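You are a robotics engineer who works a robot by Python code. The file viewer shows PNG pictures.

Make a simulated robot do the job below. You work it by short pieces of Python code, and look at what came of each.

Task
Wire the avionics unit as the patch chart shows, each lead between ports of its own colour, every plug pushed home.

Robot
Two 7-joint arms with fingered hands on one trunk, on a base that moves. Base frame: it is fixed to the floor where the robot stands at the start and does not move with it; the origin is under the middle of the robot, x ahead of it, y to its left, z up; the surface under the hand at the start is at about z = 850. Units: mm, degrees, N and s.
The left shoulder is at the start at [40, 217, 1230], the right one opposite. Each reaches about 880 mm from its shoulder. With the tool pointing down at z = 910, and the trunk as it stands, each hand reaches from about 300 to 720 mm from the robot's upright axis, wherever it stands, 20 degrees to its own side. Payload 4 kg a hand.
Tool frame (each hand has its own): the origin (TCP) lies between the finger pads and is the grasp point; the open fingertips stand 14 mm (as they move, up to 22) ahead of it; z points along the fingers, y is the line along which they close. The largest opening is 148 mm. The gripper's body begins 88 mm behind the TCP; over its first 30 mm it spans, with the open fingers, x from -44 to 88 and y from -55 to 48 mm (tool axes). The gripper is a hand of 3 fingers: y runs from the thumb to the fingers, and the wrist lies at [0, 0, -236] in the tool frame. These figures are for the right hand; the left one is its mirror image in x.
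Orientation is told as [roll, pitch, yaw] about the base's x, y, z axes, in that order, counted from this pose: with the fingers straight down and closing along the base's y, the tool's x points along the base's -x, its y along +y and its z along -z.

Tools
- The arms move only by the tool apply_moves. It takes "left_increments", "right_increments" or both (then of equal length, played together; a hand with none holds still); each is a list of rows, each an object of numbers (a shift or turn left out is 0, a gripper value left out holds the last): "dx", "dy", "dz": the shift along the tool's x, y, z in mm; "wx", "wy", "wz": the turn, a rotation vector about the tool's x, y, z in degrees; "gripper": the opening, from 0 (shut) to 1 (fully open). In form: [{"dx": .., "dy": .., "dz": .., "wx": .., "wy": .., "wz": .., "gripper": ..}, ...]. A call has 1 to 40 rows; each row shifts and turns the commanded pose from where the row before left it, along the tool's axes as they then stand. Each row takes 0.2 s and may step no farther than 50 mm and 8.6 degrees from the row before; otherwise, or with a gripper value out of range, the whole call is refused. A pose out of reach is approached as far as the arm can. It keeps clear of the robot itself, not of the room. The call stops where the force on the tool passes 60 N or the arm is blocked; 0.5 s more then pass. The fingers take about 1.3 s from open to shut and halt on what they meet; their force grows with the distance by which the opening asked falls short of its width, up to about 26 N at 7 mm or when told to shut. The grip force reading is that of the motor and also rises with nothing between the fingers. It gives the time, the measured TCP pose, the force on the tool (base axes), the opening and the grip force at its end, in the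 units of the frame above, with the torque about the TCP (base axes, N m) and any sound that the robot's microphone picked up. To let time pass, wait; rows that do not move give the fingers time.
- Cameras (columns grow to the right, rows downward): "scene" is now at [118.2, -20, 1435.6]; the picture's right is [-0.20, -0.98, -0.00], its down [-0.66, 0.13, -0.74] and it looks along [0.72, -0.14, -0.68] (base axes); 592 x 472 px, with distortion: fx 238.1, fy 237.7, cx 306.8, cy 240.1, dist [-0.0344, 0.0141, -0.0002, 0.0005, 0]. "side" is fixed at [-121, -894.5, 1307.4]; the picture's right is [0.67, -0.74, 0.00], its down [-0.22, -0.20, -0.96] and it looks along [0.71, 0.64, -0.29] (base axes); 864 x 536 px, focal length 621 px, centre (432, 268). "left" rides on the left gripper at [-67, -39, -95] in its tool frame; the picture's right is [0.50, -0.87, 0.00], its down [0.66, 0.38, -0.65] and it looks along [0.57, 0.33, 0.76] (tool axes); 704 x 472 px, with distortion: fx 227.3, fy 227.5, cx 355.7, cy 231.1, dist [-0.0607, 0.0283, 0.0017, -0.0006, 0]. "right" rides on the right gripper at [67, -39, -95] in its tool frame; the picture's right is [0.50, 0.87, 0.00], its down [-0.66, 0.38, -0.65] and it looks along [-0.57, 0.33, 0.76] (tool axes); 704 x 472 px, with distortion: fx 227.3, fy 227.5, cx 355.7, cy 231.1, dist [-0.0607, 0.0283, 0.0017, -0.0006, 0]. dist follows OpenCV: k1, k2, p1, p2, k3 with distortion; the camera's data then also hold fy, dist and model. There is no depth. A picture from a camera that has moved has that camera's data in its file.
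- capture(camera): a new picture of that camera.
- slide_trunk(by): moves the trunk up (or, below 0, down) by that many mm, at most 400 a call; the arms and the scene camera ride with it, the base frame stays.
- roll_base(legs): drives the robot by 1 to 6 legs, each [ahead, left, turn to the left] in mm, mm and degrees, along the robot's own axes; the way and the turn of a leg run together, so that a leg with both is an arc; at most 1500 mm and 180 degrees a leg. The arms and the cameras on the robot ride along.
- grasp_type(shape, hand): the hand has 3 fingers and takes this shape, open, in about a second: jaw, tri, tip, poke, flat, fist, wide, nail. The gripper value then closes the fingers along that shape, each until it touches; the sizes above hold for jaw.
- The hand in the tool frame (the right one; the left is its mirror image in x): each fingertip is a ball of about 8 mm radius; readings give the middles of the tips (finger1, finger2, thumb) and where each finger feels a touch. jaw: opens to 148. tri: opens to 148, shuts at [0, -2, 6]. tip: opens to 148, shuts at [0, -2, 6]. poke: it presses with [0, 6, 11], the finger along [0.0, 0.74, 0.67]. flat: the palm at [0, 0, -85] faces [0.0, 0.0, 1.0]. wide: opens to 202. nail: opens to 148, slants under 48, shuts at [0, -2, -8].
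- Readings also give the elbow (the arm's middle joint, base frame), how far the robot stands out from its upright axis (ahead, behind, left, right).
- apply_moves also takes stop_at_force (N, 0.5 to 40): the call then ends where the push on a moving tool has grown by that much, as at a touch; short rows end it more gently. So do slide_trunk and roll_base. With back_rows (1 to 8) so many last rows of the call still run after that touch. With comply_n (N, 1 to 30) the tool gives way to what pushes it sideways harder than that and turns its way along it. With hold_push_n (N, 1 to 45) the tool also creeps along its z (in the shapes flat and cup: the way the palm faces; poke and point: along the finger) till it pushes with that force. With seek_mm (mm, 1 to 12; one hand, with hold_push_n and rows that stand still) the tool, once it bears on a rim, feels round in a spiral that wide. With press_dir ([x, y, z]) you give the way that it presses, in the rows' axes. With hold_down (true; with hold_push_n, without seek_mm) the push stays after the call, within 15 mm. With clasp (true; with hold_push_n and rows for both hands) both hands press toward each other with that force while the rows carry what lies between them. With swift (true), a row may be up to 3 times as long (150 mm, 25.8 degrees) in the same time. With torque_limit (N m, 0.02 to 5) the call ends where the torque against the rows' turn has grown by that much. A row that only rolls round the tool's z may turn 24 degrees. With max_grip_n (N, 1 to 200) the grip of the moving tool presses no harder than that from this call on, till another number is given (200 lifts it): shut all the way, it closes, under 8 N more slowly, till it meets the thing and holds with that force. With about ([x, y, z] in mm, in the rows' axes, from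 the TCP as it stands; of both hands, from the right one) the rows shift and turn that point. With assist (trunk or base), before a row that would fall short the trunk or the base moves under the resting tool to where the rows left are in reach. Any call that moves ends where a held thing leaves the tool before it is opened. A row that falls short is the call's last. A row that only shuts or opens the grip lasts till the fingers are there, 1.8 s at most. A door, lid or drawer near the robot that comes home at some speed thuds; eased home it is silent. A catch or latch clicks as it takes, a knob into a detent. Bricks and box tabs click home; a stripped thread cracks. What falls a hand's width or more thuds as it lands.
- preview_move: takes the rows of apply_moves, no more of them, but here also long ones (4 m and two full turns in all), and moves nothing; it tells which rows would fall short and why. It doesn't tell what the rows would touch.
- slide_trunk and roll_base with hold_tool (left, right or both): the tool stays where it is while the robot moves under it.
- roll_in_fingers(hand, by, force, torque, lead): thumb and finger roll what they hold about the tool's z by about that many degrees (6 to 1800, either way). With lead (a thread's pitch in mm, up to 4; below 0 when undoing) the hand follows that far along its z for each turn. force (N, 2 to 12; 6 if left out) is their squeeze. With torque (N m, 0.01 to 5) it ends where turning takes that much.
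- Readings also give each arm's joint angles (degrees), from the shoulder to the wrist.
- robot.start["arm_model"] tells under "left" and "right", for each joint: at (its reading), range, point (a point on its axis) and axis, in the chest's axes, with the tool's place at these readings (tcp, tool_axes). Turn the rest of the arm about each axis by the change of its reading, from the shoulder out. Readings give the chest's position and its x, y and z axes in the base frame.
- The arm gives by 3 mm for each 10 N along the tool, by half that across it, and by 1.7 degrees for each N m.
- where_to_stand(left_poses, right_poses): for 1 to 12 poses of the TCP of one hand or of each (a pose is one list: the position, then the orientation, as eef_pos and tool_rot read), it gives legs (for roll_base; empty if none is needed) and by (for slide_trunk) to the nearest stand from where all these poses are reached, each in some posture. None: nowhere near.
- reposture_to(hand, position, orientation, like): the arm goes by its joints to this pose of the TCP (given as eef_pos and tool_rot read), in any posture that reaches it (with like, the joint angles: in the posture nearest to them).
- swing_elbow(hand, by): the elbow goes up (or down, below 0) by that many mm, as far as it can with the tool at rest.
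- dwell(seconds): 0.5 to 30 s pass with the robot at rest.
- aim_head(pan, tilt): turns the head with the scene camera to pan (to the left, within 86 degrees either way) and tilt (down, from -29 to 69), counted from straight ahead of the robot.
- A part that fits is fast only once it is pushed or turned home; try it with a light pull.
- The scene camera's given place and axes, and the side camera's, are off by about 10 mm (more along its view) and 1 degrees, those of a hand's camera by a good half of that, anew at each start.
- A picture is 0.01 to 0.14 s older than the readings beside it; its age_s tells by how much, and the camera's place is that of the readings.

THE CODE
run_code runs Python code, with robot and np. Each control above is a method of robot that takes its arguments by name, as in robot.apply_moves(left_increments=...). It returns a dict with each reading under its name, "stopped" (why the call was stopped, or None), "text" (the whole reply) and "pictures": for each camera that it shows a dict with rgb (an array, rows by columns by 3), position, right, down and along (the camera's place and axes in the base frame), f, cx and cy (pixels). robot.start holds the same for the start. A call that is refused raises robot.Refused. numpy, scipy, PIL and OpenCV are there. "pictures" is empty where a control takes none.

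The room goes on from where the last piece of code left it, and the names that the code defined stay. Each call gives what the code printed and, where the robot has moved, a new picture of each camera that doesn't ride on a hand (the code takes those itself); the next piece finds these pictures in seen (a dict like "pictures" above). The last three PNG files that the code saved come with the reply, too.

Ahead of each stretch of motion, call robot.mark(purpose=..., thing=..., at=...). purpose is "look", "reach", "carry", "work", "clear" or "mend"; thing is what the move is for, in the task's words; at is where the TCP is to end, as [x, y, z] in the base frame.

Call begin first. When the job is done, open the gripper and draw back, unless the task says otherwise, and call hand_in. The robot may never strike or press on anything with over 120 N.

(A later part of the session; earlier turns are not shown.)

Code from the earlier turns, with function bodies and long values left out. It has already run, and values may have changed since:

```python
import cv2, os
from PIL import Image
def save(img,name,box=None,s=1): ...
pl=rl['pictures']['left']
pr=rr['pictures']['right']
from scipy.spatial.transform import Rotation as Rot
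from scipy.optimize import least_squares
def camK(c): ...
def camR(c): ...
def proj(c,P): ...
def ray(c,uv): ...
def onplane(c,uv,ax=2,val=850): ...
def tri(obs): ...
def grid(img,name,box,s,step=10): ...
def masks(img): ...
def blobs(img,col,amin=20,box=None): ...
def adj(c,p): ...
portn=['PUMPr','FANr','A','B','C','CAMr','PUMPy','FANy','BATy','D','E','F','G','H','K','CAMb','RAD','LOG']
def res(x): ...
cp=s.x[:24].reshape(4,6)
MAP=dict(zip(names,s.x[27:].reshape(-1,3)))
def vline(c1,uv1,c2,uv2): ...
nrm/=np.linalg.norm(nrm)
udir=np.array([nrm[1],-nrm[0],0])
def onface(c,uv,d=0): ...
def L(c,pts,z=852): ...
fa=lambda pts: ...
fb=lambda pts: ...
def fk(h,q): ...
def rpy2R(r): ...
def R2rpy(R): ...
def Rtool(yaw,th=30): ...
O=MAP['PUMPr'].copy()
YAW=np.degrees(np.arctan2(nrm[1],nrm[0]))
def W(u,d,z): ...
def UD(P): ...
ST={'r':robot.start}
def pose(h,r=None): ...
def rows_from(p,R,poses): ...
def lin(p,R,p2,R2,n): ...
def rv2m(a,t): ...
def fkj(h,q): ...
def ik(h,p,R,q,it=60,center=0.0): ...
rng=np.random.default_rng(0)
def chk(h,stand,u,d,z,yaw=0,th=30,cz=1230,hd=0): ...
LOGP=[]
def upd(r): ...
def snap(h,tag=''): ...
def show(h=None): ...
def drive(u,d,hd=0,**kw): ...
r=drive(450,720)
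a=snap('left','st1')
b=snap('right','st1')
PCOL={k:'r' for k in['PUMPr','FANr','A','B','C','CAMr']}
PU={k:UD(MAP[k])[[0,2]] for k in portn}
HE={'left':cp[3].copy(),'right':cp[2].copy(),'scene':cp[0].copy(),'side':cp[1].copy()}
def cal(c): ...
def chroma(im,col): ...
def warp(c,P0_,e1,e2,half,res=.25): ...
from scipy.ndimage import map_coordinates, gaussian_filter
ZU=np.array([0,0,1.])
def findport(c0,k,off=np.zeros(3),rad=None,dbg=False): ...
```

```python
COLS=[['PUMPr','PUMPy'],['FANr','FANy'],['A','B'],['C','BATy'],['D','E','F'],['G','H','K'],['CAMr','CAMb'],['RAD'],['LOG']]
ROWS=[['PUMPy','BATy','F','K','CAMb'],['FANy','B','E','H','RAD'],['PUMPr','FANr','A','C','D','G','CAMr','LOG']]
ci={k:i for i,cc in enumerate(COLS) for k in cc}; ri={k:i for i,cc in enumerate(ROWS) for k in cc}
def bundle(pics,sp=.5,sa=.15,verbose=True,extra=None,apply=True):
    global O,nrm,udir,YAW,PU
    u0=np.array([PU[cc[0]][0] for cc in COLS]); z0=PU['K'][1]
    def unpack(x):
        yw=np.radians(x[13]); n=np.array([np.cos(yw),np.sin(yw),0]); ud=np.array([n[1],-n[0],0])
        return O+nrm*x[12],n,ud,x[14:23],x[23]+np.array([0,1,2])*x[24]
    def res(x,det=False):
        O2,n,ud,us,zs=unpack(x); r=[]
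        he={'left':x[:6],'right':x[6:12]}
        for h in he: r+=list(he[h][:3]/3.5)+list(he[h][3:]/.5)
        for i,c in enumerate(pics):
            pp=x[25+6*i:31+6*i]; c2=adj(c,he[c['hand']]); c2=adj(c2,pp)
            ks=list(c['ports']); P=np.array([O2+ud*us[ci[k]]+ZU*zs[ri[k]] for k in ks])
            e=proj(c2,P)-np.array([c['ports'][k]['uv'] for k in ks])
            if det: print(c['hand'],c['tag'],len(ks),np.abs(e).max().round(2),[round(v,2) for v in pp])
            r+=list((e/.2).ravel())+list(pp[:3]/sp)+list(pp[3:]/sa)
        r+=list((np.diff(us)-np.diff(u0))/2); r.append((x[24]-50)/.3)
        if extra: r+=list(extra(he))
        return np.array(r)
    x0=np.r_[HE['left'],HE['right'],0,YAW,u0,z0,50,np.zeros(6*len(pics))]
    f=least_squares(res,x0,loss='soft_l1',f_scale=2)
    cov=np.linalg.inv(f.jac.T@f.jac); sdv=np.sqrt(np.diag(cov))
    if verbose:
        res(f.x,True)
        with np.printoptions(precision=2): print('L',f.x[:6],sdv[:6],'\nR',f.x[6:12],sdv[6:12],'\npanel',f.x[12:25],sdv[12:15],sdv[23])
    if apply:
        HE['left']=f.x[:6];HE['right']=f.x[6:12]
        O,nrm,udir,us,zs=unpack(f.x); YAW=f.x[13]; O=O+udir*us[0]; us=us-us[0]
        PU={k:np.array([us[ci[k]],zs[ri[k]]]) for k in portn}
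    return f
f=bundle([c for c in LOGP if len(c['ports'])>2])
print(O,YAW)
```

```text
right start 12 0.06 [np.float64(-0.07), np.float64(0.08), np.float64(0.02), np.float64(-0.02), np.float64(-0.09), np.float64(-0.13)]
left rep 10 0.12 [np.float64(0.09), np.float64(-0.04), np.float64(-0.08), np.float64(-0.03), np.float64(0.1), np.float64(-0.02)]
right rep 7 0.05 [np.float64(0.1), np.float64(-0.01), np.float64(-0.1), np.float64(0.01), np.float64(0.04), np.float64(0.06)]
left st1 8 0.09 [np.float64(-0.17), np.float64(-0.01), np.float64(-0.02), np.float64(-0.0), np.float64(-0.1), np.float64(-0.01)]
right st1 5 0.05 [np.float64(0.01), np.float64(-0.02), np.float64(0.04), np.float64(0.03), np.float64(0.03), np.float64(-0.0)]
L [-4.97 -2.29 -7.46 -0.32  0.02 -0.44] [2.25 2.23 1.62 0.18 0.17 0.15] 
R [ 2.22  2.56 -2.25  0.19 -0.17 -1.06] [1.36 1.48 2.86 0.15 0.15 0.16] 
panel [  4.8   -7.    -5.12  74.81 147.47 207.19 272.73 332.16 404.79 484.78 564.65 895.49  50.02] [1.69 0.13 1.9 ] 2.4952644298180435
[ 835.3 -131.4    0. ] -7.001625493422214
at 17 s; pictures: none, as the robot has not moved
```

```python
from scipy.spatial import ConvexHull
def axes(yaw,pitch=0,roll=0):
    # columns: a (pin direction), l (left), up ; yaw relative to the panel normal, pitch up positive
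    return Rot.from_euler('ZYX',[YAW+yaw,-pitch,roll],degrees=True).as_matrix()
_a=np.arange(40)/40*2*np.pi
def model(col,dim):
    if col=='b':
        L_,w,h=dim; return np.array([[x,y,z] for x in(-L_/2,L_/2) for y in(-w/2,w/2) for z in(-h/2,h/2)])
    L_,D=dim[:2]; return np.array([[x,D/2*np.cos(t),D/2*np.sin(t)] for x in(-L_/2,L_/2) for t in _a])
def und(c,uv):
    v=ray(c,uv)@camR(c); return v[:,:2]/v[:,2:]*c['f']
def hull_n(c,P):
    q=(P-c['position'])@camR(c); p=q[:,:2]/q[:,2:]*c['f']; H=ConvexHull(p); return p[H.vertices],H.equations
def redist(c,p):
    return proj(c,c['position']+np.c_[p/c['f'],np.ones(len(p))]@camR(c).T)
def colness(im,col):
    f=im.astype(np.float32); R,G,B=f[...,0],f[...,1],f[...,2]
    if col=='r': return R-np.maximum(G,B)
    if col=='y': return np.minimum(R,G)-B
    return B-(G*.7+R*.3)
def edges(c,col,P,rng_=4,step=1.0):
    if 'cn'+col not in c: c['cn'+col]=gaussian_filter(colness(c['rgb'],col),.5)
    ch=c['cn'+col]; V,_=hull_n(c,P); V=redist(c,V); V=np.vstack([V,V[:1]])
    sl=np.r_[0,np.cumsum(np.linalg.norm(np.diff(V,axis=0),axis=1))]; t=np.arange(0,sl[-1],step)
    at=lambda t:np.c_[np.interp(t%sl[-1],sl,V[:,0]),np.interp(t%sl[-1],sl,V[:,1])]
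    S=at(t); T=at(t+.7)-at(t-.7); N=np.c_[T[:,1],-T[:,0]]; N/=np.linalg.norm(N,axis=1)[:,None]
    N*=np.sign(((S-S.mean(0))*N).sum(1))[:,None]
    o=np.arange(-rng_-2,rng_+2.01,.25); X=S[:,None,:]+N[:,None,:]*o[None,:,None]
    v=map_coordinates(ch,[X[...,1],X[...,0]],order=1,mode='nearest')
    f=c['rgb'].astype(np.float32); teal=map_coordinates(f[...,1]-np.maximum(f[...,0],f[...,2]-8),[X[...,1],X[...,0]],order=1,mode='nearest')
    out=[]; Hh,Ww=ch.shape
    for Xi,vi,ti in zip(X,v,teal):
        g=vi[:-8]-vi[8:]; j=np.argmax(g)+4
        hi=vi[max(j-7,0)]; lo=vi[min(j+7,len(vi)-1)]
        if hi-lo<12 or hi<15 or lo>.45*hi: continue
        if ti[j:j+10].max()>7: continue
        k=max(j-7,0)+np.argmax(vi[max(j-7,0):]<(hi+lo)/2)
        if k<1: continue
        p=Xi[k-1]+(Xi[k]-Xi[k-1])*(vi[k-1]-(hi+lo)/2)/(vi[k-1]-vi[k]+1e-9)
        if 1<p[0]<Ww-2 and 1<p[1]<Hh-2: out.append(p)
    return np.array(out).reshape(-1,2)
def sdist(c,P,pn):
    V,E=hull_n(c,P); return (pn@E[:,:2].T+E[:,2]).max(1)
def fitgen(cs,col,fun,x0,sig,its=(6,3,2),):
    x=np.array(x0,float); x0=x.copy(); sig=np.array(sig,float)
    for rg in its:
        E=[edges(c,col,fun(x),rg) for c in cs]; En=[und(c,e) if len(e) else e for c,e in zip(cs,E)]
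        f=least_squares(lambda x:np.concatenate([sdist(c,fun(x),e)/.4 for c,e in zip(cs,En) if len(e)]+[(x-x0)/sig]),x,loss='soft_l1',f_scale=1.,x_scale=np.minimum(sig,1),diff_step=None); x=f.x
    return x,E,f
def overlay(c,Ps,E=None,ctr=None,half=40,s=6,marks=()):
    uv=proj(c,Ps[0]).mean(0) if ctr is None else np.array(ctr); x0,y0=int(uv[0]-half),int(uv[1]-half)
    im=cv2.warpAffine(c['rgb'],np.array([[s,0,-x0*s],[0,s,-y0*s]],float),(2*half*s,2*half*s),flags=cv2.INTER_CUBIC)
    im=np.clip(255*(im/255.)**.8,0,255).astype(np.uint8)
    T=lambda p:np.round((np.array(p)-[x0,y0])*s).astype(np.int32)
    for P in Ps: cv2.polylines(im,[T(redist(c,hull_n(c,P)[0]))],True,(0,255,0),1)
    if E is not None:
        for e in E: cv2.circle(im,tuple(map(int,T(e))),1,(255,255,255),-1)
    for m in marks: cv2.drawMarker(im,tuple(map(int,T(proj(c,m)[0]))),(255,0,255),cv2.MARKER_CROSS,10,1)
    return im
def mont(ims,name,nc=3):
    h=max(i.shape[0] for i in ims); w=max(i.shape[1] for i in ims); nc=min(nc,len(ims)); nr=-(-len(ims)//nc)
    M=np.zeros((h*nr,w*nc,3),np.uint8)
    for k,i in enumerate(ims): M[(k//nc)*h:(k//nc)*h+i.shape[0],(k%nc)*w:(k%nc)*w+i.shape[1]]=i
    Image.fromarray(M).save(name)
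C={(c['hand'][0]+c['tag']):cal(c) for c in LOGP}
def blobpos(c,col,P,z,rad=25):
    uv=proj(c,P)[0]; bl=blobs(cv2.morphologyEx(c['rgb'],cv2.MORPH_OPEN,np.ones((1,1),np.uint8)),col,20)
    b=min(bl,key=lambda b:np.hypot(b[0]-uv[0],b[1]-uv[1])); return onplane(c,b[:2],2,z)[0]
ims=[]; PL={}
for k,vs,yw,dim in [('B2b',['rrep','lst1','rstart'],-5,[25,20,12]),('B3a',['lst1','rst1'],5,[25,20,12]),('R3a',['rrep','lst1','rstart'],20,[28,14]),('Y3a',['lst1','rstart'],-25,[30,14])]:
    cs=[C[v] for v in vs]; col=k[0].lower(); P0_=MAP[k]+[4,1,-1]
    fun=lambda x:x[:3]+model(col,x[4:])@axes(x[3]).T
    x,E,f=fitgen(cs,col,fun,np.r_[P0_,yw,dim],[8,8,8,15]+[5]*len(dim),its=(8,5,3,2))
    print(k,UD(x[:3]),x[3:],[len(e) for e in E],np.abs(f.fun).mean()*.4)
    ims+=[overlay(c,[fun(x)],e,half=40,s=5) for c,e in zip(cs,E)]
mont(ims,'a.png',4)
```

```text
B2b [239.5  90.9 853.2] [-3.7 26.8 15.4  6.3] [72, 92, 33] 0.5677783138046449
B3a [541.  142.9 853.5] [-9.  25.5 15.1 11.7] [57, 56] 0.2334024849778507
R3a [301.9 165.7 851.5] [12.9 25.7 13.5] [117, 93, 35] 0.4497671377484884
Y3a [416.5 113.8 852.9] [-25.3  23.4  12.7] [55, 34] 0.26676931530159637
at 17 s; pictures: a.png
```

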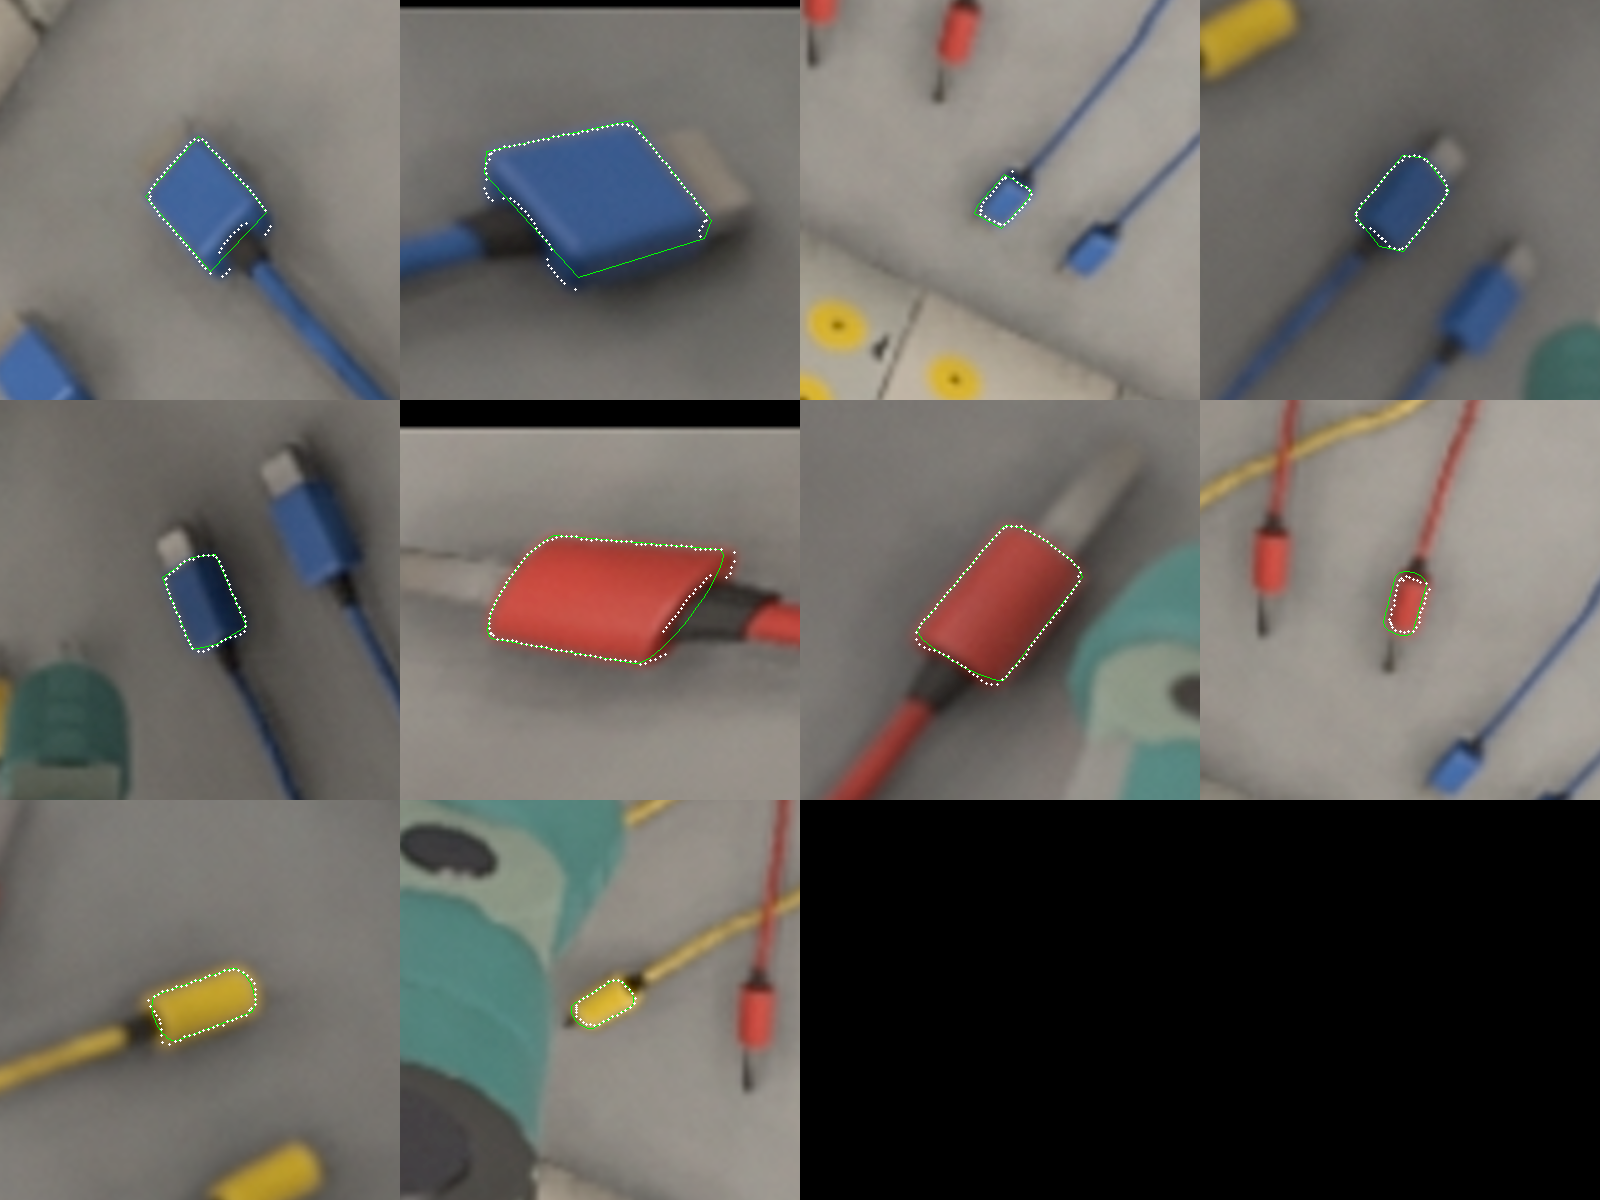

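```python
def colness(im,col):
    f=im.astype(np.float32); R,G,B=f[...,0],f[...,1],f[...,2]; S=(R+G+B)/3+25
    if col=='r': return (R-np.maximum(G,B))/S*90
    if col=='y': return (np.minimum(R,G)-B)/S*110
    return (B-(G*.7+R*.3))/S*110
for c in C.values():
    for k in 'ryb': c.pop('cn'+k,None)
from scipy.interpolate import PchipInterpolator
from scipy.spatial.transform import Slerp
def g_of(op): return float(np.clip(op/148.,0,1))
def pathfun(p,R,wps):
    Ps=np.array([p]+[w[0] for w in wps]); Rs=[R]+[w[1] for w in wps]
    seg=[max(np.linalg.norm(Ps[i+1]-Ps[i]),np.degrees(Rot.from_matrix(Rs[i].T@Rs[i+1]).magnitude())*5.8,1e-3) for i in range(len(wps))]
    s_=np.r_[0,np.cumsum(seg)]; fp=PchipInterpolator(s_/s_[-1],Ps)
    rv=np.array([Rot.from_matrix(R.T@r_).as_rotvec() for r_ in Rs]); fr=PchipInterpolator(s_/s_[-1],rv)
    return (lambda t:(fp(t),R@Rot.from_rotvec(fr(t)).as_matrix())),s_[-1]
def plan(step=32,n=None,**hands):
    F={}
    for h,sp in hands.items():
        p,R=pose(h); F[h]=pathfun(p,R,sp['wp'])
    if n is None: n=int(max(2,np.ceil(max(f[1] for f in F.values())*1.3/step)+1))
    while True:
        t=np.arange(1,n+1)/n; t=.45*t+.55*(3*t**2-2*t**3); out={}; ok=True
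        for h,sp in hands.items():
            p,R=pose(h); ps=[F[h][0](x) for x in t]; rows=rows_from(p,R,ps)
            if 'op' in sp:
                a,b=sp.get('when',(0,1)); i=min(n-1,int(a*n)); rows[i]['gripper']=g_of(sp['op'])
            for r_ in rows:
                if np.linalg.norm([r_['dx'],r_['dy'],r_['dz']])>49 or np.linalg.norm([r_['wx'],r_['wy'],r_['wz']])>8.4: ok=False
            out[h+'_increments']=rows
        if ok: return out
        n+=1
def go(step=32,n=None,kw={},check=True,**hands):
    rows=plan(step,n,**hands)
    if check:
        t=robot.preview_move(**rows)['text']
        if 'short' in t and 'would fall short: ' in t and 'none' not in t.split('fall short')[1][:12]:
            print(t); raise RuntimeError('preview')
    return upd(robot.apply_moves(**rows,**kw))
def Rt(yaw=0,th=30): return Rtool(YAW+yaw,th)
DIM={'b':[27,18,12],'r':[28,14.5],'y':[27,14.5]}
ZT=847.
def fitlying(cs,col,P,yaw,free_z=False,its=(8,5,3,2),sig=8):
    zc=ZT+DIM[col][-1]/2
    fun=lambda x:x[:3]+model(col,DIM[col])@axes(x[3]).T
    x,E,f=fitgen(cs,col,fun,np.r_[P[:2],zc,yaw],[sig,sig,4 if free_z else .05,15],its=its)
    return x,[overlay(c,[fun(x)],e,half=45,s=5) for c,e in zip(cs,E)],np.abs(f.fun).mean()*.4
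ims=[]
for k in('B3a','B3b'):
    x,im,e=fitlying([C['lst1'],C['rst1']],'b',MAP[k]+[4,1,0],-5,True); ims+=im; PL[k]=x; print(k,UD(x[:3]),x[3],e)
mont(ims,'a.png',4)
x=PL['B3b']; R=Rt(x[3]); a=axes(x[3])[:,0]
tgt=x[:3]-a*30+ZU*55
print(robot.preview_move(**plan(right=dict(wp=[(tgt,R)],op=40)))['text'])
```

```text
B3a [540.9 143.4 853.4] -17.279430940452166 0.6379667637864804
B3b [592.  152.1 853.4] -3.7993052197359116 0.638243111826091
every row is in reach
right fingertips at the last pose, as now bent (base frame): [[555.0, -761.0, 871.0], [582.0, -621.0, 870.0], [629.0, -703.0, 977.0]]
at 17 s; pictures: scene, side, a.png
```

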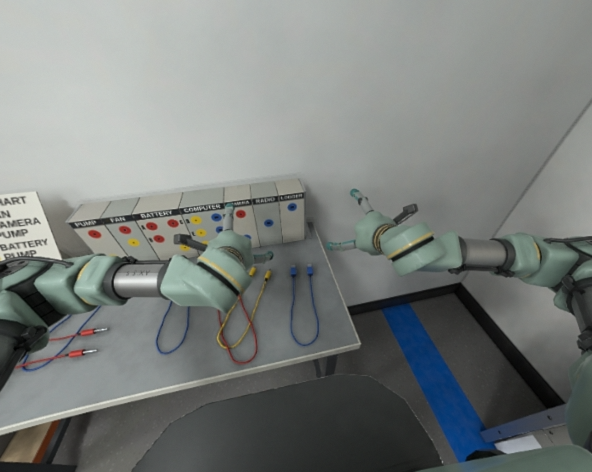

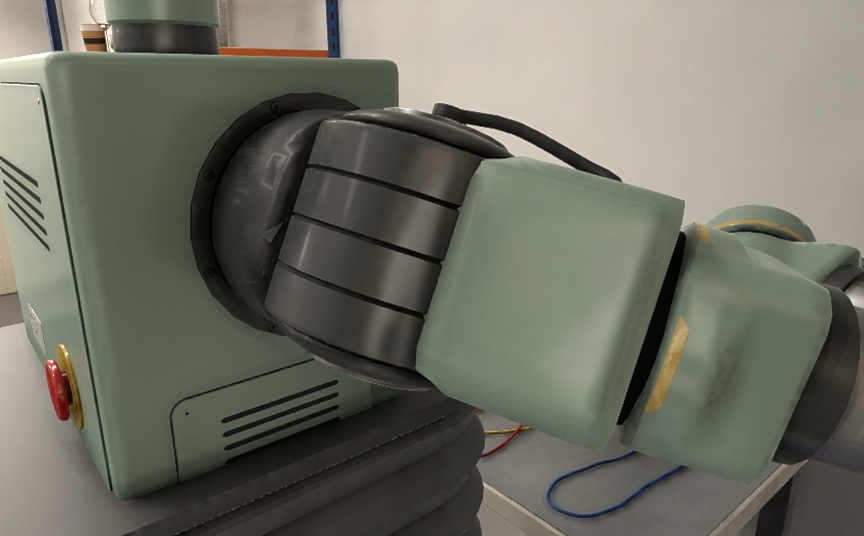

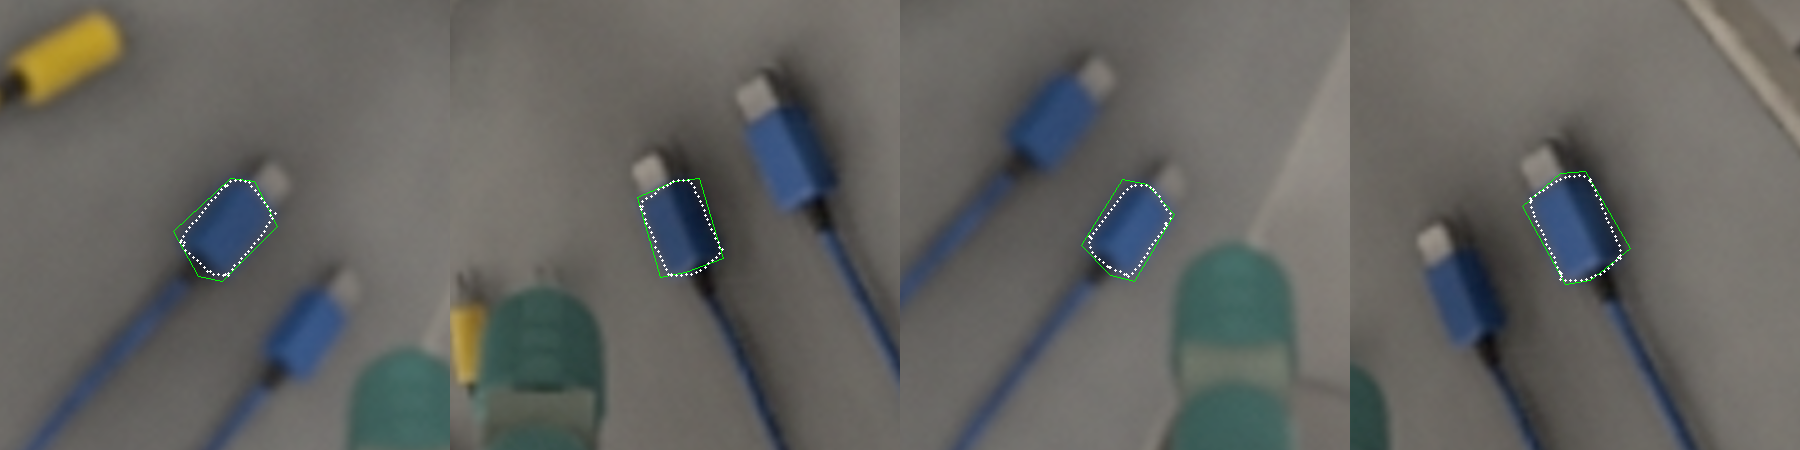

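```python
def go(step=32,n=None,kw={},check=True,**hands):
    rows=plan(step,n,**hands)
    if check:
        t=robot.preview_move(**rows)['text']
        if 'fall short' in t: print(t); raise RuntimeError('preview')
    return upd(robot.apply_moves(**rows,**kw))
R=Rt(-6); tgt=x[:3]-axes(-6)[:,0]*25+ZU*55
robot.mark(purpose='reach',thing='blue lead plug',at=list(x[:3]))
r=go(right=dict(wp=[(tgt,R)],op=36)); print(r['text']); print(tgt)
b=snap('right','h1'); a=snap('left','h1')
save(b['rgb'],'a.png',None,2); save(a['rgb'],'b.png',(250,150,550,400),4)
```

```text
t: 19.6
left_eef_pos: [599.7, -510.8, 1050.1]
left_tool_rot: [-59.9, -0.2, 81.9]
left_wrist_force: [0.2, 0.4, 0.2]
left_moment: [0.02, 0.03, 0.03]
left_opening: 147.7
left_finger_force: 0.1
left_shape: jaw
left_fingertips: [[-70.9, 41.3, 6.1], [71.0, 40.5, 6.4], [0.7, -81.5, 5.9]]
left_joint angles: [76.9, 23.8, -88.5, 129.1, 66.8, -132.7, -38.1]
left_elbow: [474.7, -212.4, 1151.8]
right_eef_pos: [589.2, -691.7, 909.4]
right_tool_rot: [-60.1, -0.1, 76.8]
right_wrist_force: [0.3, 0.4, -0.4]
right_moment: [0.0, -0.02, -0.02]
right_opening: 35.4
right_finger_force: 0.1
right_shape: jaw
right_fingertips: [[13.7, 7.9, 3.4], [-15.3, 8.3, 3.4], [-0.6, -23.7, 4.5]]
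right_joint angles: [51.3, 30.8, -83.1, 118.4, 30.5, -111.3, -57.0]
right_elbow: [298.5, -910.3, 1030.8]
right joints allow a turn about the tool's z of: [170.0, -170.0]
trunk travel left (down, up): [-403.0, 103.0]
robot x, y, heading: [52.5, -489.9, -8.0]
stands out: [601.0, 276.0, 397.0, 442.0]
chest position: [57.1, -494.6, 1232.3]
chest axes: [[0.9902, -0.1395, -0.0044], [0.1395, 0.9902, 0.0002], [0.0043, -0.0008, 1.0]]
head pan, tilt: [-11.3, 42.4]
[ 587.8 -694.8  908.4]
at 20 s; pictures: scene, side, a.png, b.png
```

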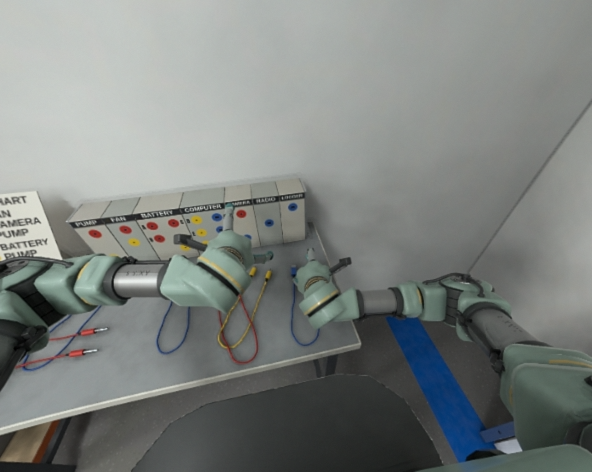

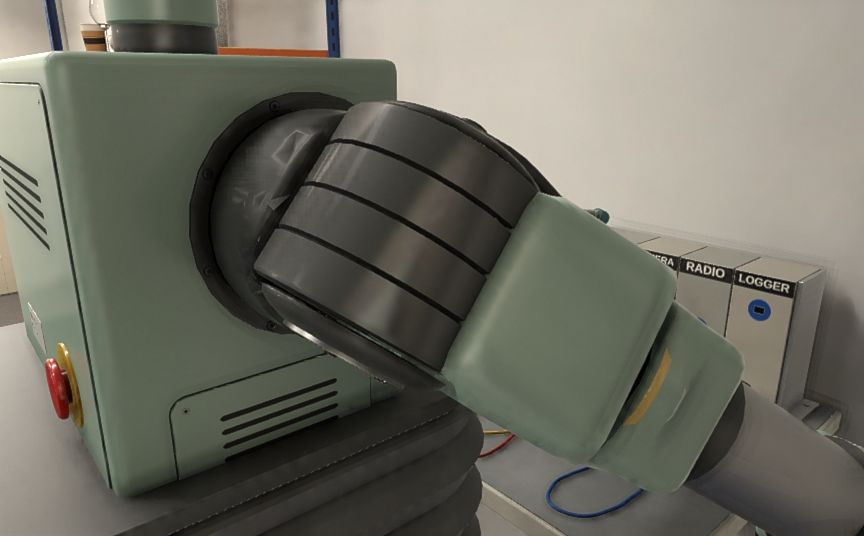

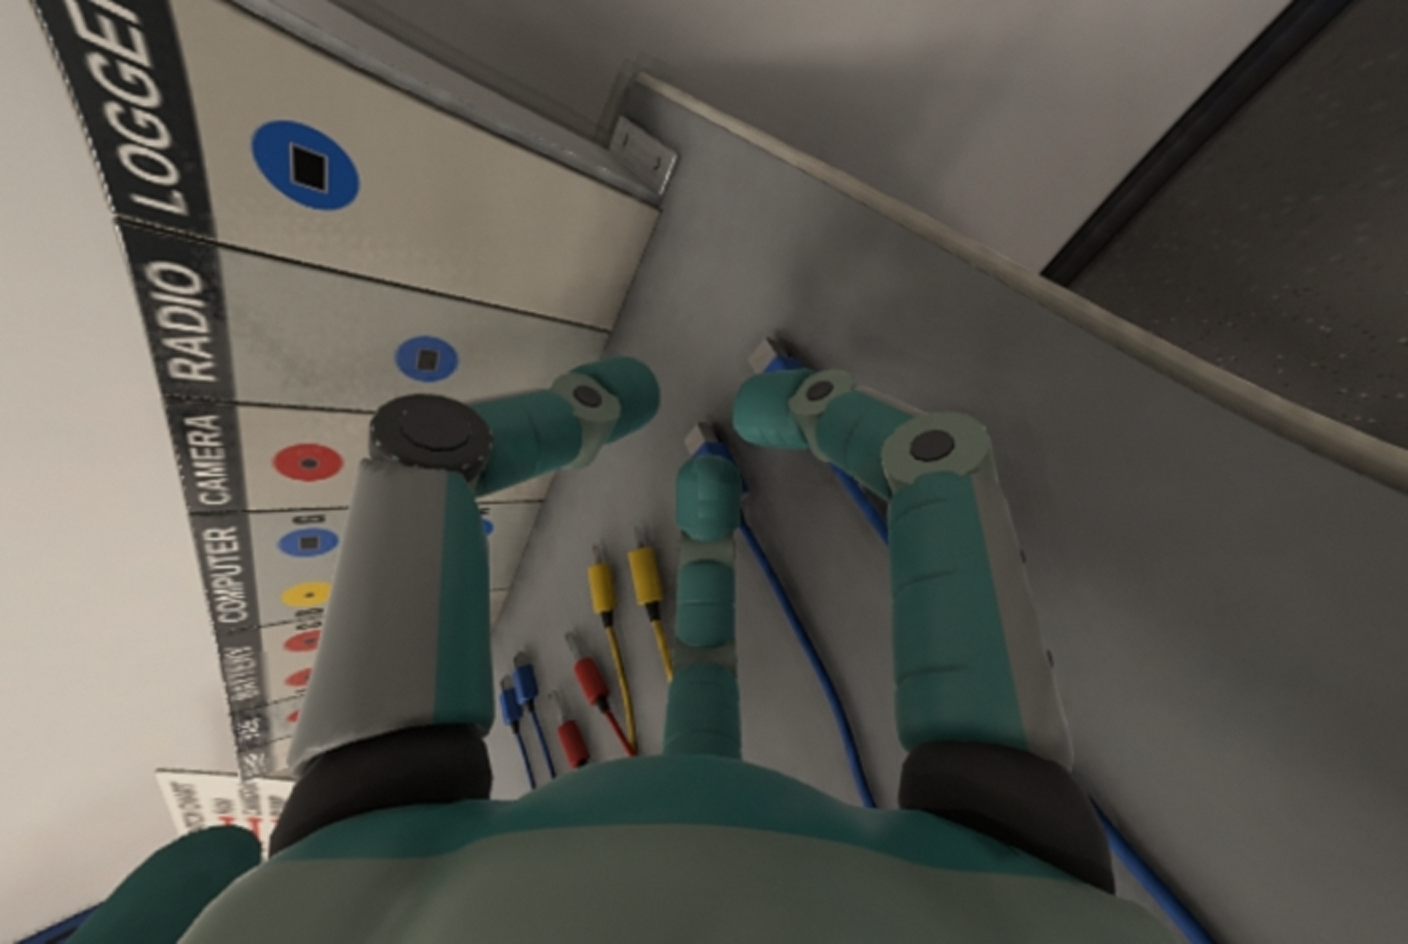

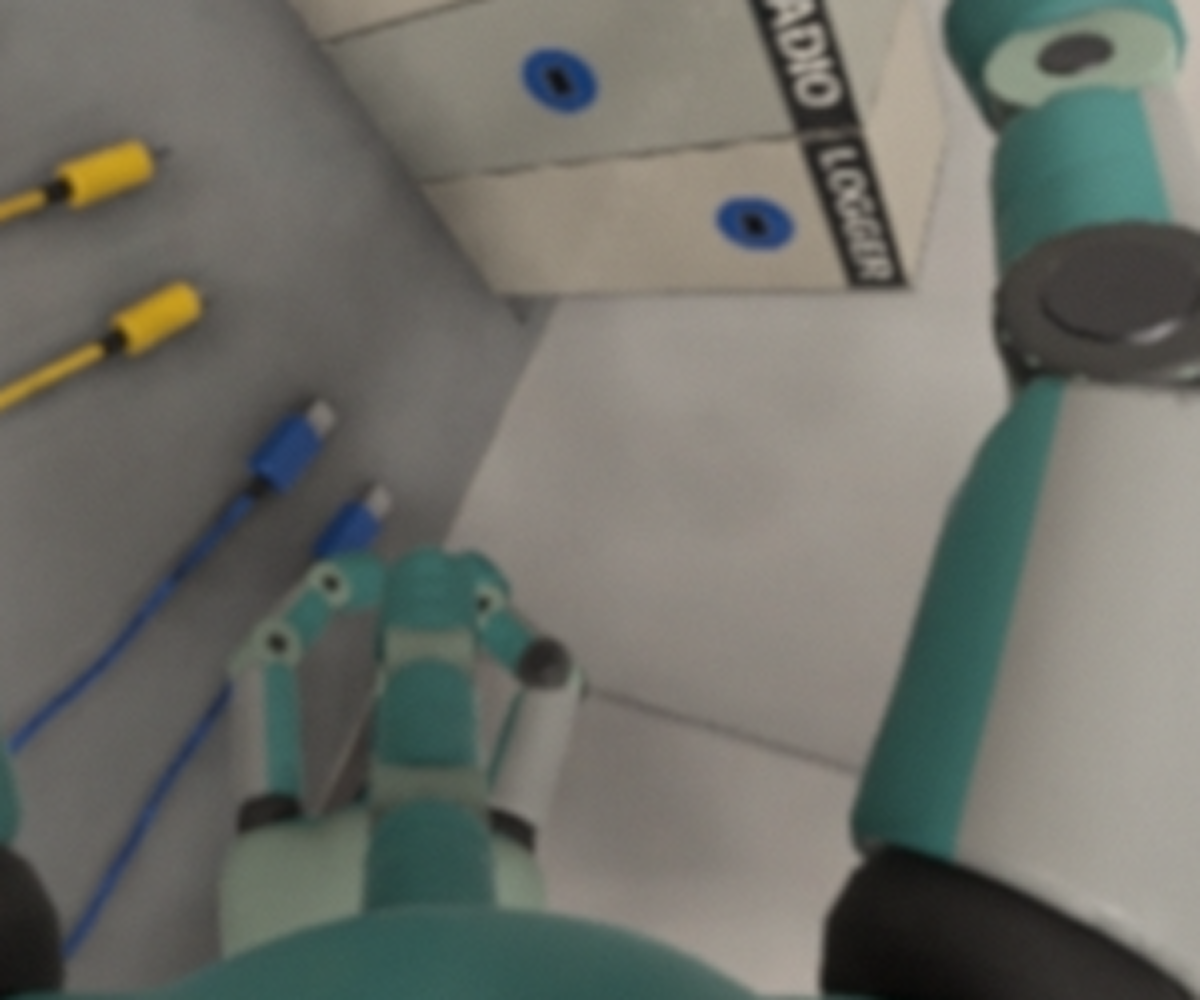

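```python
r=upd(robot.dwell(seconds=.5)); print(r['right_eef_pos'],r['right_tool_rot'],r['right_fingertips'],r['right_opening'],r['chest position'])
def intool(c):
    c2=dict(cal(c)); R=c['tR']; c2['position']=R.T@(c2['position']-c['tp'])
    for k in('right','down','along'): c2[k]=R.T@c2[k]
    return c2
b=snap('right','h1b'); ct=intool(b); print(ct['position'])
def fingerpt(ct,uv,ang,off):
    e=np.array([np.cos(np.radians(ang)),np.sin(np.radians(ang)),0]); n=np.array([-e[1],e[0],0]); n*=np.sign(n@ct['position'])
    v=ray(ct,uv)[0]; t=(off-ct['position']@n)/(v@n); P=ct['position']+t*v; return np.array([P@e,P[2]])
for nm,uv,ang,off in[('f1 mid',(931/2-.25,445/2-.25),30,10),('f1 dist',(820/2-.25,389/2-.25),30,9),('th mid',(436/2,425/2),-90,11),('th dist',(588/2,396/2),-90,9),
   ('open f1 mid',(799/1.5,326/1.5),30,10),('open f1 dist',(776/1.5,237/1.5),30,9),('open th mid',(262/1.5,318/1.5),-90,11),('open th dist',(285/1.5,228/1.5),-90,9)]:
    print(nm,fingerpt(ct,uv,ang,off))
_u=rng.normal(size=(400,3)); _u/=np.linalg.norm(_u,axis=1)[:,None]
tips=np.array(r['right_fingertips'])
im1=overlay(ct,[t+8*_u for t in tips],ctr=(355,215),half=70,s=6)
c0=intool(LOGP[3]); im2=overlay(c0,[t+8*_u for t in LOGP[3]['tips']],ctr=(515,160),half=46,s=6);im3=overlay(c0,[t+8*_u for t in LOGP[3]['tips']],ctr=(195,160),half=46,s=6);im4=overlay(c0,[t+8*_u for t in LOGP[3]['tips']],ctr=(355,310),half=46,s=6)
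mont([im1],'a.png'); mont([im3,im4,im2],'b.png')
```

```text
[588.4, -691.7, 908.5] [-60.0, 0.0, 77.0] [[22.7, 12.9, 6.3], [-21.8, 13.7, 6.4], [0.5, -26.0, 6.0]] 36.5 [57.1, -494.7, 1232.3]
[ 68.1 -35.1 -96.9]
f1 mid [ 49.3 -41.3]
f1 dist [ 35.6 -12.7]
th mid [ 51.7 -41.3]
th dist [ 32.1 -14.5]
open f1 mid [ 64.9 -48.5]
open f1 dist [ 75.6 -18.9]
open th mid [ 60.6 -47.3]
open th dist [ 73.3 -15.8]
at 20 s; pictures: scene, side, a.png, b.png
```

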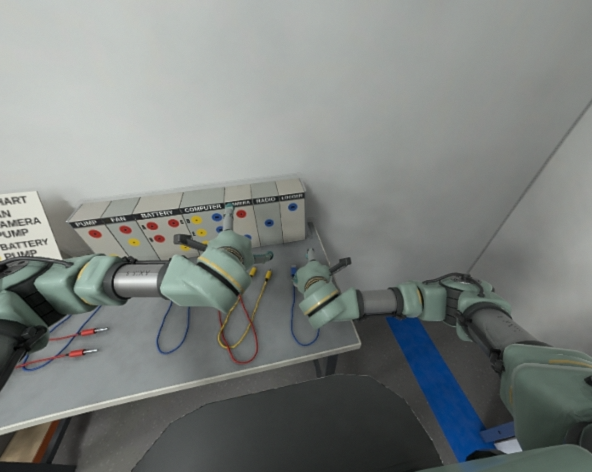

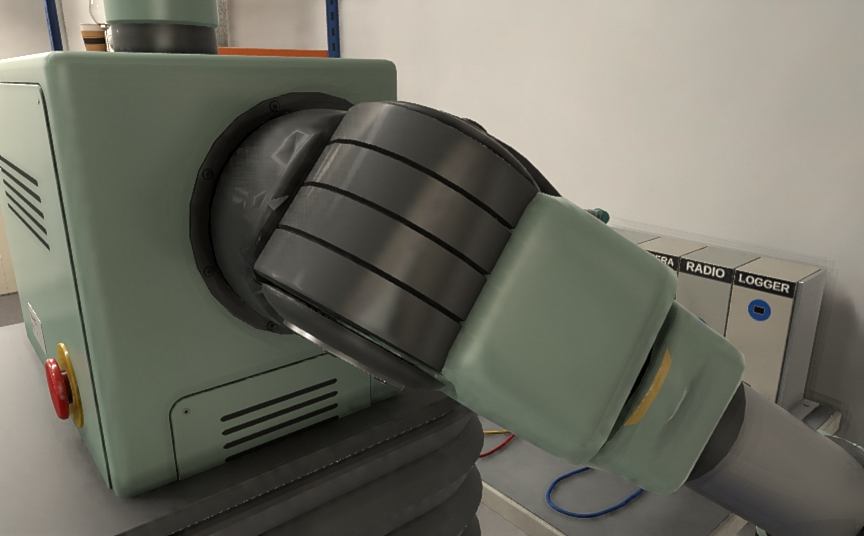

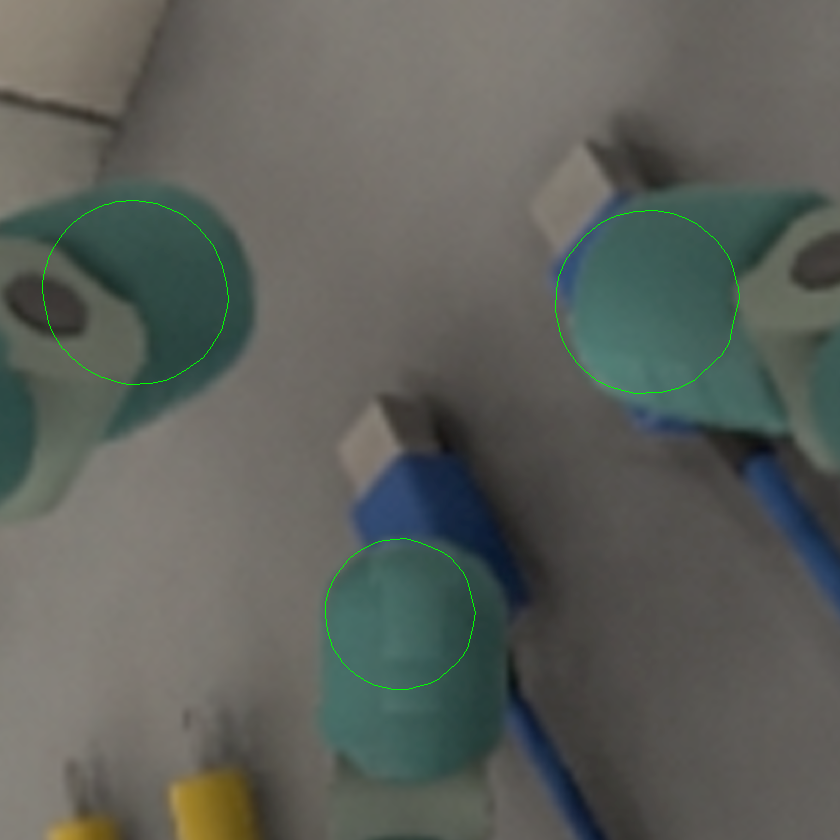

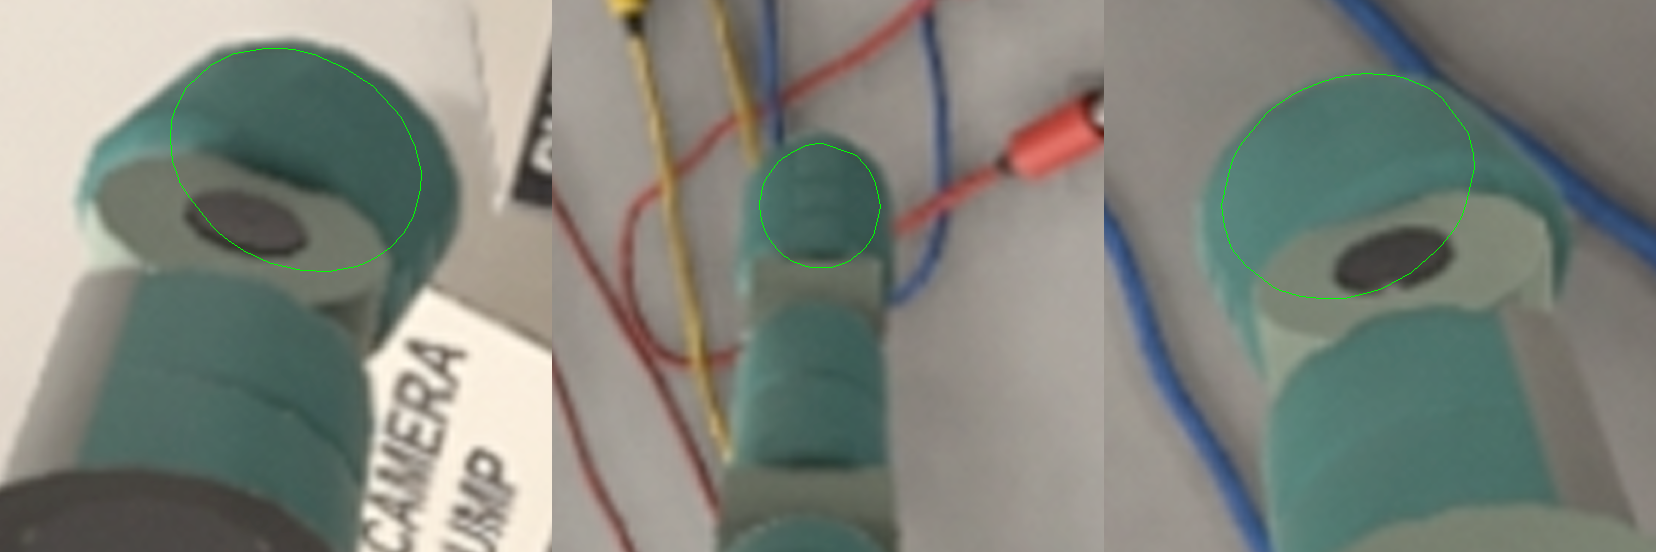

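```python
MOUNT={}
for h,c in(('left',LOGP[0]),('right',b)):
    MOUNT[h]=(c['tR'].T@(c['position']-c['tp']),c['tR'].T@camR(c)); 
    with np.printoptions(precision=3): print(h,MOUNT[h])
# nominal mount, made exact by symmetry
_al=np.array([-.5675,.3277,.7554]); _ri=np.array([.5,np.sqrt(.75),0]); _al-=_ri*(_al@_ri); _al/=np.linalg.norm(_al)
MOUNT['right']=(np.array([67.2,-38.8,-95.]),np.c_[_ri,np.cross(_al,_ri),_al])
_al=_al*[-1,1,1]; _ri=_ri*[1,-1,1]; MOUNT['left']=(np.array([-67.2,-38.8,-95.]),np.c_[_ri,np.cross(_al,_ri),_al])
def settool(c):
    mp,mR=MOUNT[c['hand']]; c['tR']=camR(c)@mR.T; c['tp']=c['position']-c['tR']@mp
for c in LOGP:
    p0=c['tp'].copy(); settool(c); print(c['hand'],c['tag'],c['tp']-p0)
def ports_in(c,nmin=45):
    c['ports']={}
    for k in portn:
        f=findport(c,k)
        if f and f['n']>=nmin and abs(f['rad']-14.7)<.8: c['ports'][k]=f
    return {k:(UD(f['P'])[[0,2]]-PU[k]).round(1).tolist() for k,f in c['ports'].items()}
print(ports_in(b))
_old=colness
def colness(im,col):
    if col=='t':
        f=im.astype(np.float32); return (f[...,1]-f[...,0])/((f.sum(2))/3+25)*200
    return _old(im,col)
def tipedges(c,t,fw,rho=9.3):
    ct=intool(c); ch=gaussian_filter(colness(c['rgb'],'t'),.5); V,_=hull_n(ct,t+rho*_u2); S=redist(ct,V); ctr=proj(ct,t)[0]
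    d=proj(ct,t+fw)[0]-ctr; d/=np.linalg.norm(d); out=[]
    for s_ in S:
        n=s_-ctr; n/=np.linalg.norm(n)
        if n@d<.1: continue
        o=np.arange(-7,7,.25); X=s_+o[:,None]*n; v=map_coordinates(ch,[X[:,1],X[:,0]],order=1)
        hi,lo=v[:6].mean(),v[-6:].mean()
        if hi<35 or lo>12: continue
        k=np.argmax(v<(hi+lo)/2); out.append(X[k-1]+(X[k]-X[k-1])*(v[k-1]-(hi+lo)/2)/(v[k-1]-v[k]))
    return np.array(out).reshape(-1,2)
_u2=rng.normal(size=(3000,3)); _u2/=np.linalg.norm(_u2,axis=1)[:,None]
def idealtips(op): 
    r_=op/2+8; return np.array([[r_*np.sqrt(.75),r_/2,6],[-r_*np.sqrt(.75),r_/2,6],[0,-r_,6]])
TE=[]
for c,op in((LOGP[3],147.8),(b,36.2),(LOGP[2],147.8)):
    for t in idealtips(op):
        rad=np.r_[t[:2]/np.linalg.norm(t[:2]),0]; fw=np.array([0,0,1.])+rad*(.2 if op>100 else -.5); fw/=np.linalg.norm(fw)
        TE.append((c,t,fw,tipedges(c,t,fw)))
print([len(e[3]) for e in TE])
def tipres(he,rho,dl,hand):
    r_=[]
    for c,t,fw,E in TE:
        if c['hand']!=hand or len(E)==0: continue
        mp,mR=MOUNT[hand]; cc=dict(c); cc['position']=mp; cc['right'],cc['down'],cc['along']=mR.T; cc=adj(cc,he)
        v=ray(cc,E); w=t+fw*dl-cc['position']; r_+=list(np.linalg.norm(np.cross(v,w),axis=1)-rho)
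    return np.array(r_)
g=least_squares(lambda x:np.r_[tipres(np.r_[x[:3],HE['right'][3:]],x[3],x[4],'right')/.3,(x[:3]-HE['right'][:3])/2,x[4]/1],np.r_[HE['right'][:3],9.3,0]); print(np.round(g.x,2).tolist(),HE['right'],np.std(g.fun)*.3)
g2=least_squares(lambda x:np.r_[tipres(np.r_[x[:3],HE['left'][3:]],g.x[3],g.x[4],'left')/.3,(x[:3]-HE['left'][:3])/2],HE['left'][:3]); print(g2.x,HE['left'],np.std(g2.fun)*.3)
```

```text
left (array([-67.134, -38.466, -95.05 ]), array([[ 0.5  ,  0.656,  0.566],
       [-0.866,  0.377,  0.328],
       [ 0.002, -0.654,  0.756]]))
right (array([ 67.351, -37.242, -93.494]), array([[ 0.5  , -0.655, -0.566],
       [ 0.866,  0.378,  0.328],
       [-0.001, -0.654,  0.757]]))
left start [ 0.1  0.4 -0. ]
right start [-1.3  0.6 -0. ]
left rep [ 1.3 -0.6 -0.3]
right rep [ 2.2  1.1 -1.3]
left st1 [ 1.6 -0.3  0.6]
right st1 [ 0.5  0.4 -0.5]
right h1 [ 0.2  0.4 -2.8]
left h1 [1.4 1.5 1.4]
right h1b [ 0.6 -0.5 -2.2]
{'CAMr': [-0.6, -0.9], 'D': [-0.7, -1.0], 'G': [-0.6, -1.1], 'RAD': [-0.6, -0.9], 'LOG': [-0.5, -0.8]}
[48, 51, 54, 58, 30, 58, 52, 24, 58]
[1.83, 2.51, -1.94, 9.37, -0.87] [ 2.2  2.6 -2.2  0.2 -0.2 -1.1] 0.8352897159738385
[-1.9 -1.4 -5. ] [-5.  -2.3 -7.5 -0.3  0.  -0.4] 0.638880864475293
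at 20 s; pictures: none, as the robot has not moved
```

```python
for c in LOGP:
    o=ports_in(c); print(c['hand'],c['tag'],c['position'],np.round(np.mean(list(o.values()),0),2).tolist() if o else None,len(o))
for i in range(3):
    c=robot.capture(camera='right')['pictures']['right']; r=robot.dwell(seconds=.5); print(c['position'],np.round(c['along']*1000),r['right_eef_pos'],r['right_tool_rot'],r['right_fingertips'],r['left_eef_pos'])
upd(r)
f=bundle([c for c in LOGP if len(c['ports'])>2],apply=False)
ims=[]
for c,t,fw,E in TE:
    ims.append(overlay(intool(c),[t+9.3*_u2],E,half=40,s=5))
mont(ims,'a.png',3)
```

```text
left start [ 572.    69.3 1342.8] None 0
right start [ 314.3 -394.9 1290.1] [-0.39, -1.28] 12
left rep [ 483.3  126.1 1131.2] [-0.24, -1.18] 12
right rep [ 483.  -306.8 1129.9] [-0.36, 0.43] 7
left st1 [ 548.7 -437.4 1131.6] [0.29, 0.76] 8
right st1 [ 487.2 -867.1 1129.5] [-0.4, 0.21] 7
right h1 [ 512.9 -742.4  987.7] [-1.44, -1.1] 5
left h1 [ 548.4 -434.3 1133. ] [-1.06, 1.32] 8
right h1b [ 512.5 -743.3  987.5] [-0.6, -0.94] 5
[ 512.5 -743.3  987.5] [ 606.  441. -662.] [588.4, -691.9, 908.7] [-60.0, 0.0, 77.0] [[22.7, 12.9, 6.3], [-21.8, 13.7, 6.4], [0.5, -26.0, 6.0]] [599.8, -510.8, 1050.0]
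[ 512.5 -743.5  987.7] [ 606.  441. -662.] [588.4, -691.9, 908.6] [-60.0, 0.0, 77.0] [[22.7, 12.9, 6.3], [-21.8, 13.7, 6.4], [0.5, -26.0, 6.0]] [599.8, -510.8, 1050.0]
[ 512.5 -743.5  987.7] [ 606.  441. -662.] [588.4, -691.9, 908.6] [-60.0, 0.0, 77.0] [[22.7, 12.9, 6.3], [-21.8, 13.7, 6.4], [0.5, -26.0, 6.0]] [599.8, -510.8, 1050.0]
right start 12 0.08 [np.float64(-0.05), np.float64(0.11), np.float64(0.2), np.float64(-0.02), np.float64(0.0), np.float64(-0.15)]
left rep 12 0.14 [np.float64(0.1), np.float64(-0.04), np.float64(-0.21), np.float64(-0.05), np.float64(0.13), np.float64(0.01)]
right rep 7 0.04 [np.float64(0.15), np.float64(0.07), np.float64(0.06), np.float64(-0.06), np.float64(0.07), np.float64(0.06)]
left st1 8 0.12 [np.float64(-0.12), np.float64(0.03), np.float64(-0.64), np.float64(0.07), np.float64(-0.09), np.float64(-0.01)]
right st1 7 0.08 [np.float64(-0.02), np.float64(0.12), np.float64(0.16), np.float64(0.01), np.float64(0.05), np.float64(0.0)]
right h1 5 0.1 [np.float64(0.17), np.float64(-0.3), np.float64(-0.6), np.float64(0.08), np.float64(-0.07), np.float64(-0.0)]
left h1 8 0.1 [np.float64(-0.07), np.float64(-0.05), np.float64(0.86), np.float64(-0.05), np.float64(-0.03), np.float64(-0.04)]
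right h1b 5 0.1 [np.float64(-0.21), np.float64(0.04), np.float64(0.07), np.float64(0.01), np.float64(-0.07), np.float64(0.01)]
L [-5.83 -3.24 -6.46 -0.32  0.03 -0.48] [2.09 2.06 1.51 0.16 0.14 0.13] 
R [ 2.09  2.31 -1.64  0.17 -0.19 -1.11] [1.23 1.31 2.76 0.12 0.11 0.11] 
panel [ -0.02  -6.92  -0.98  78.9  151.56 211.26 276.76 336.16 408.76 488.73 568.63 894.98  49.99] [1.66 0.11 1.7 ] 2.332506694287066
at 22 s; pictures: scene, side, a.png
```

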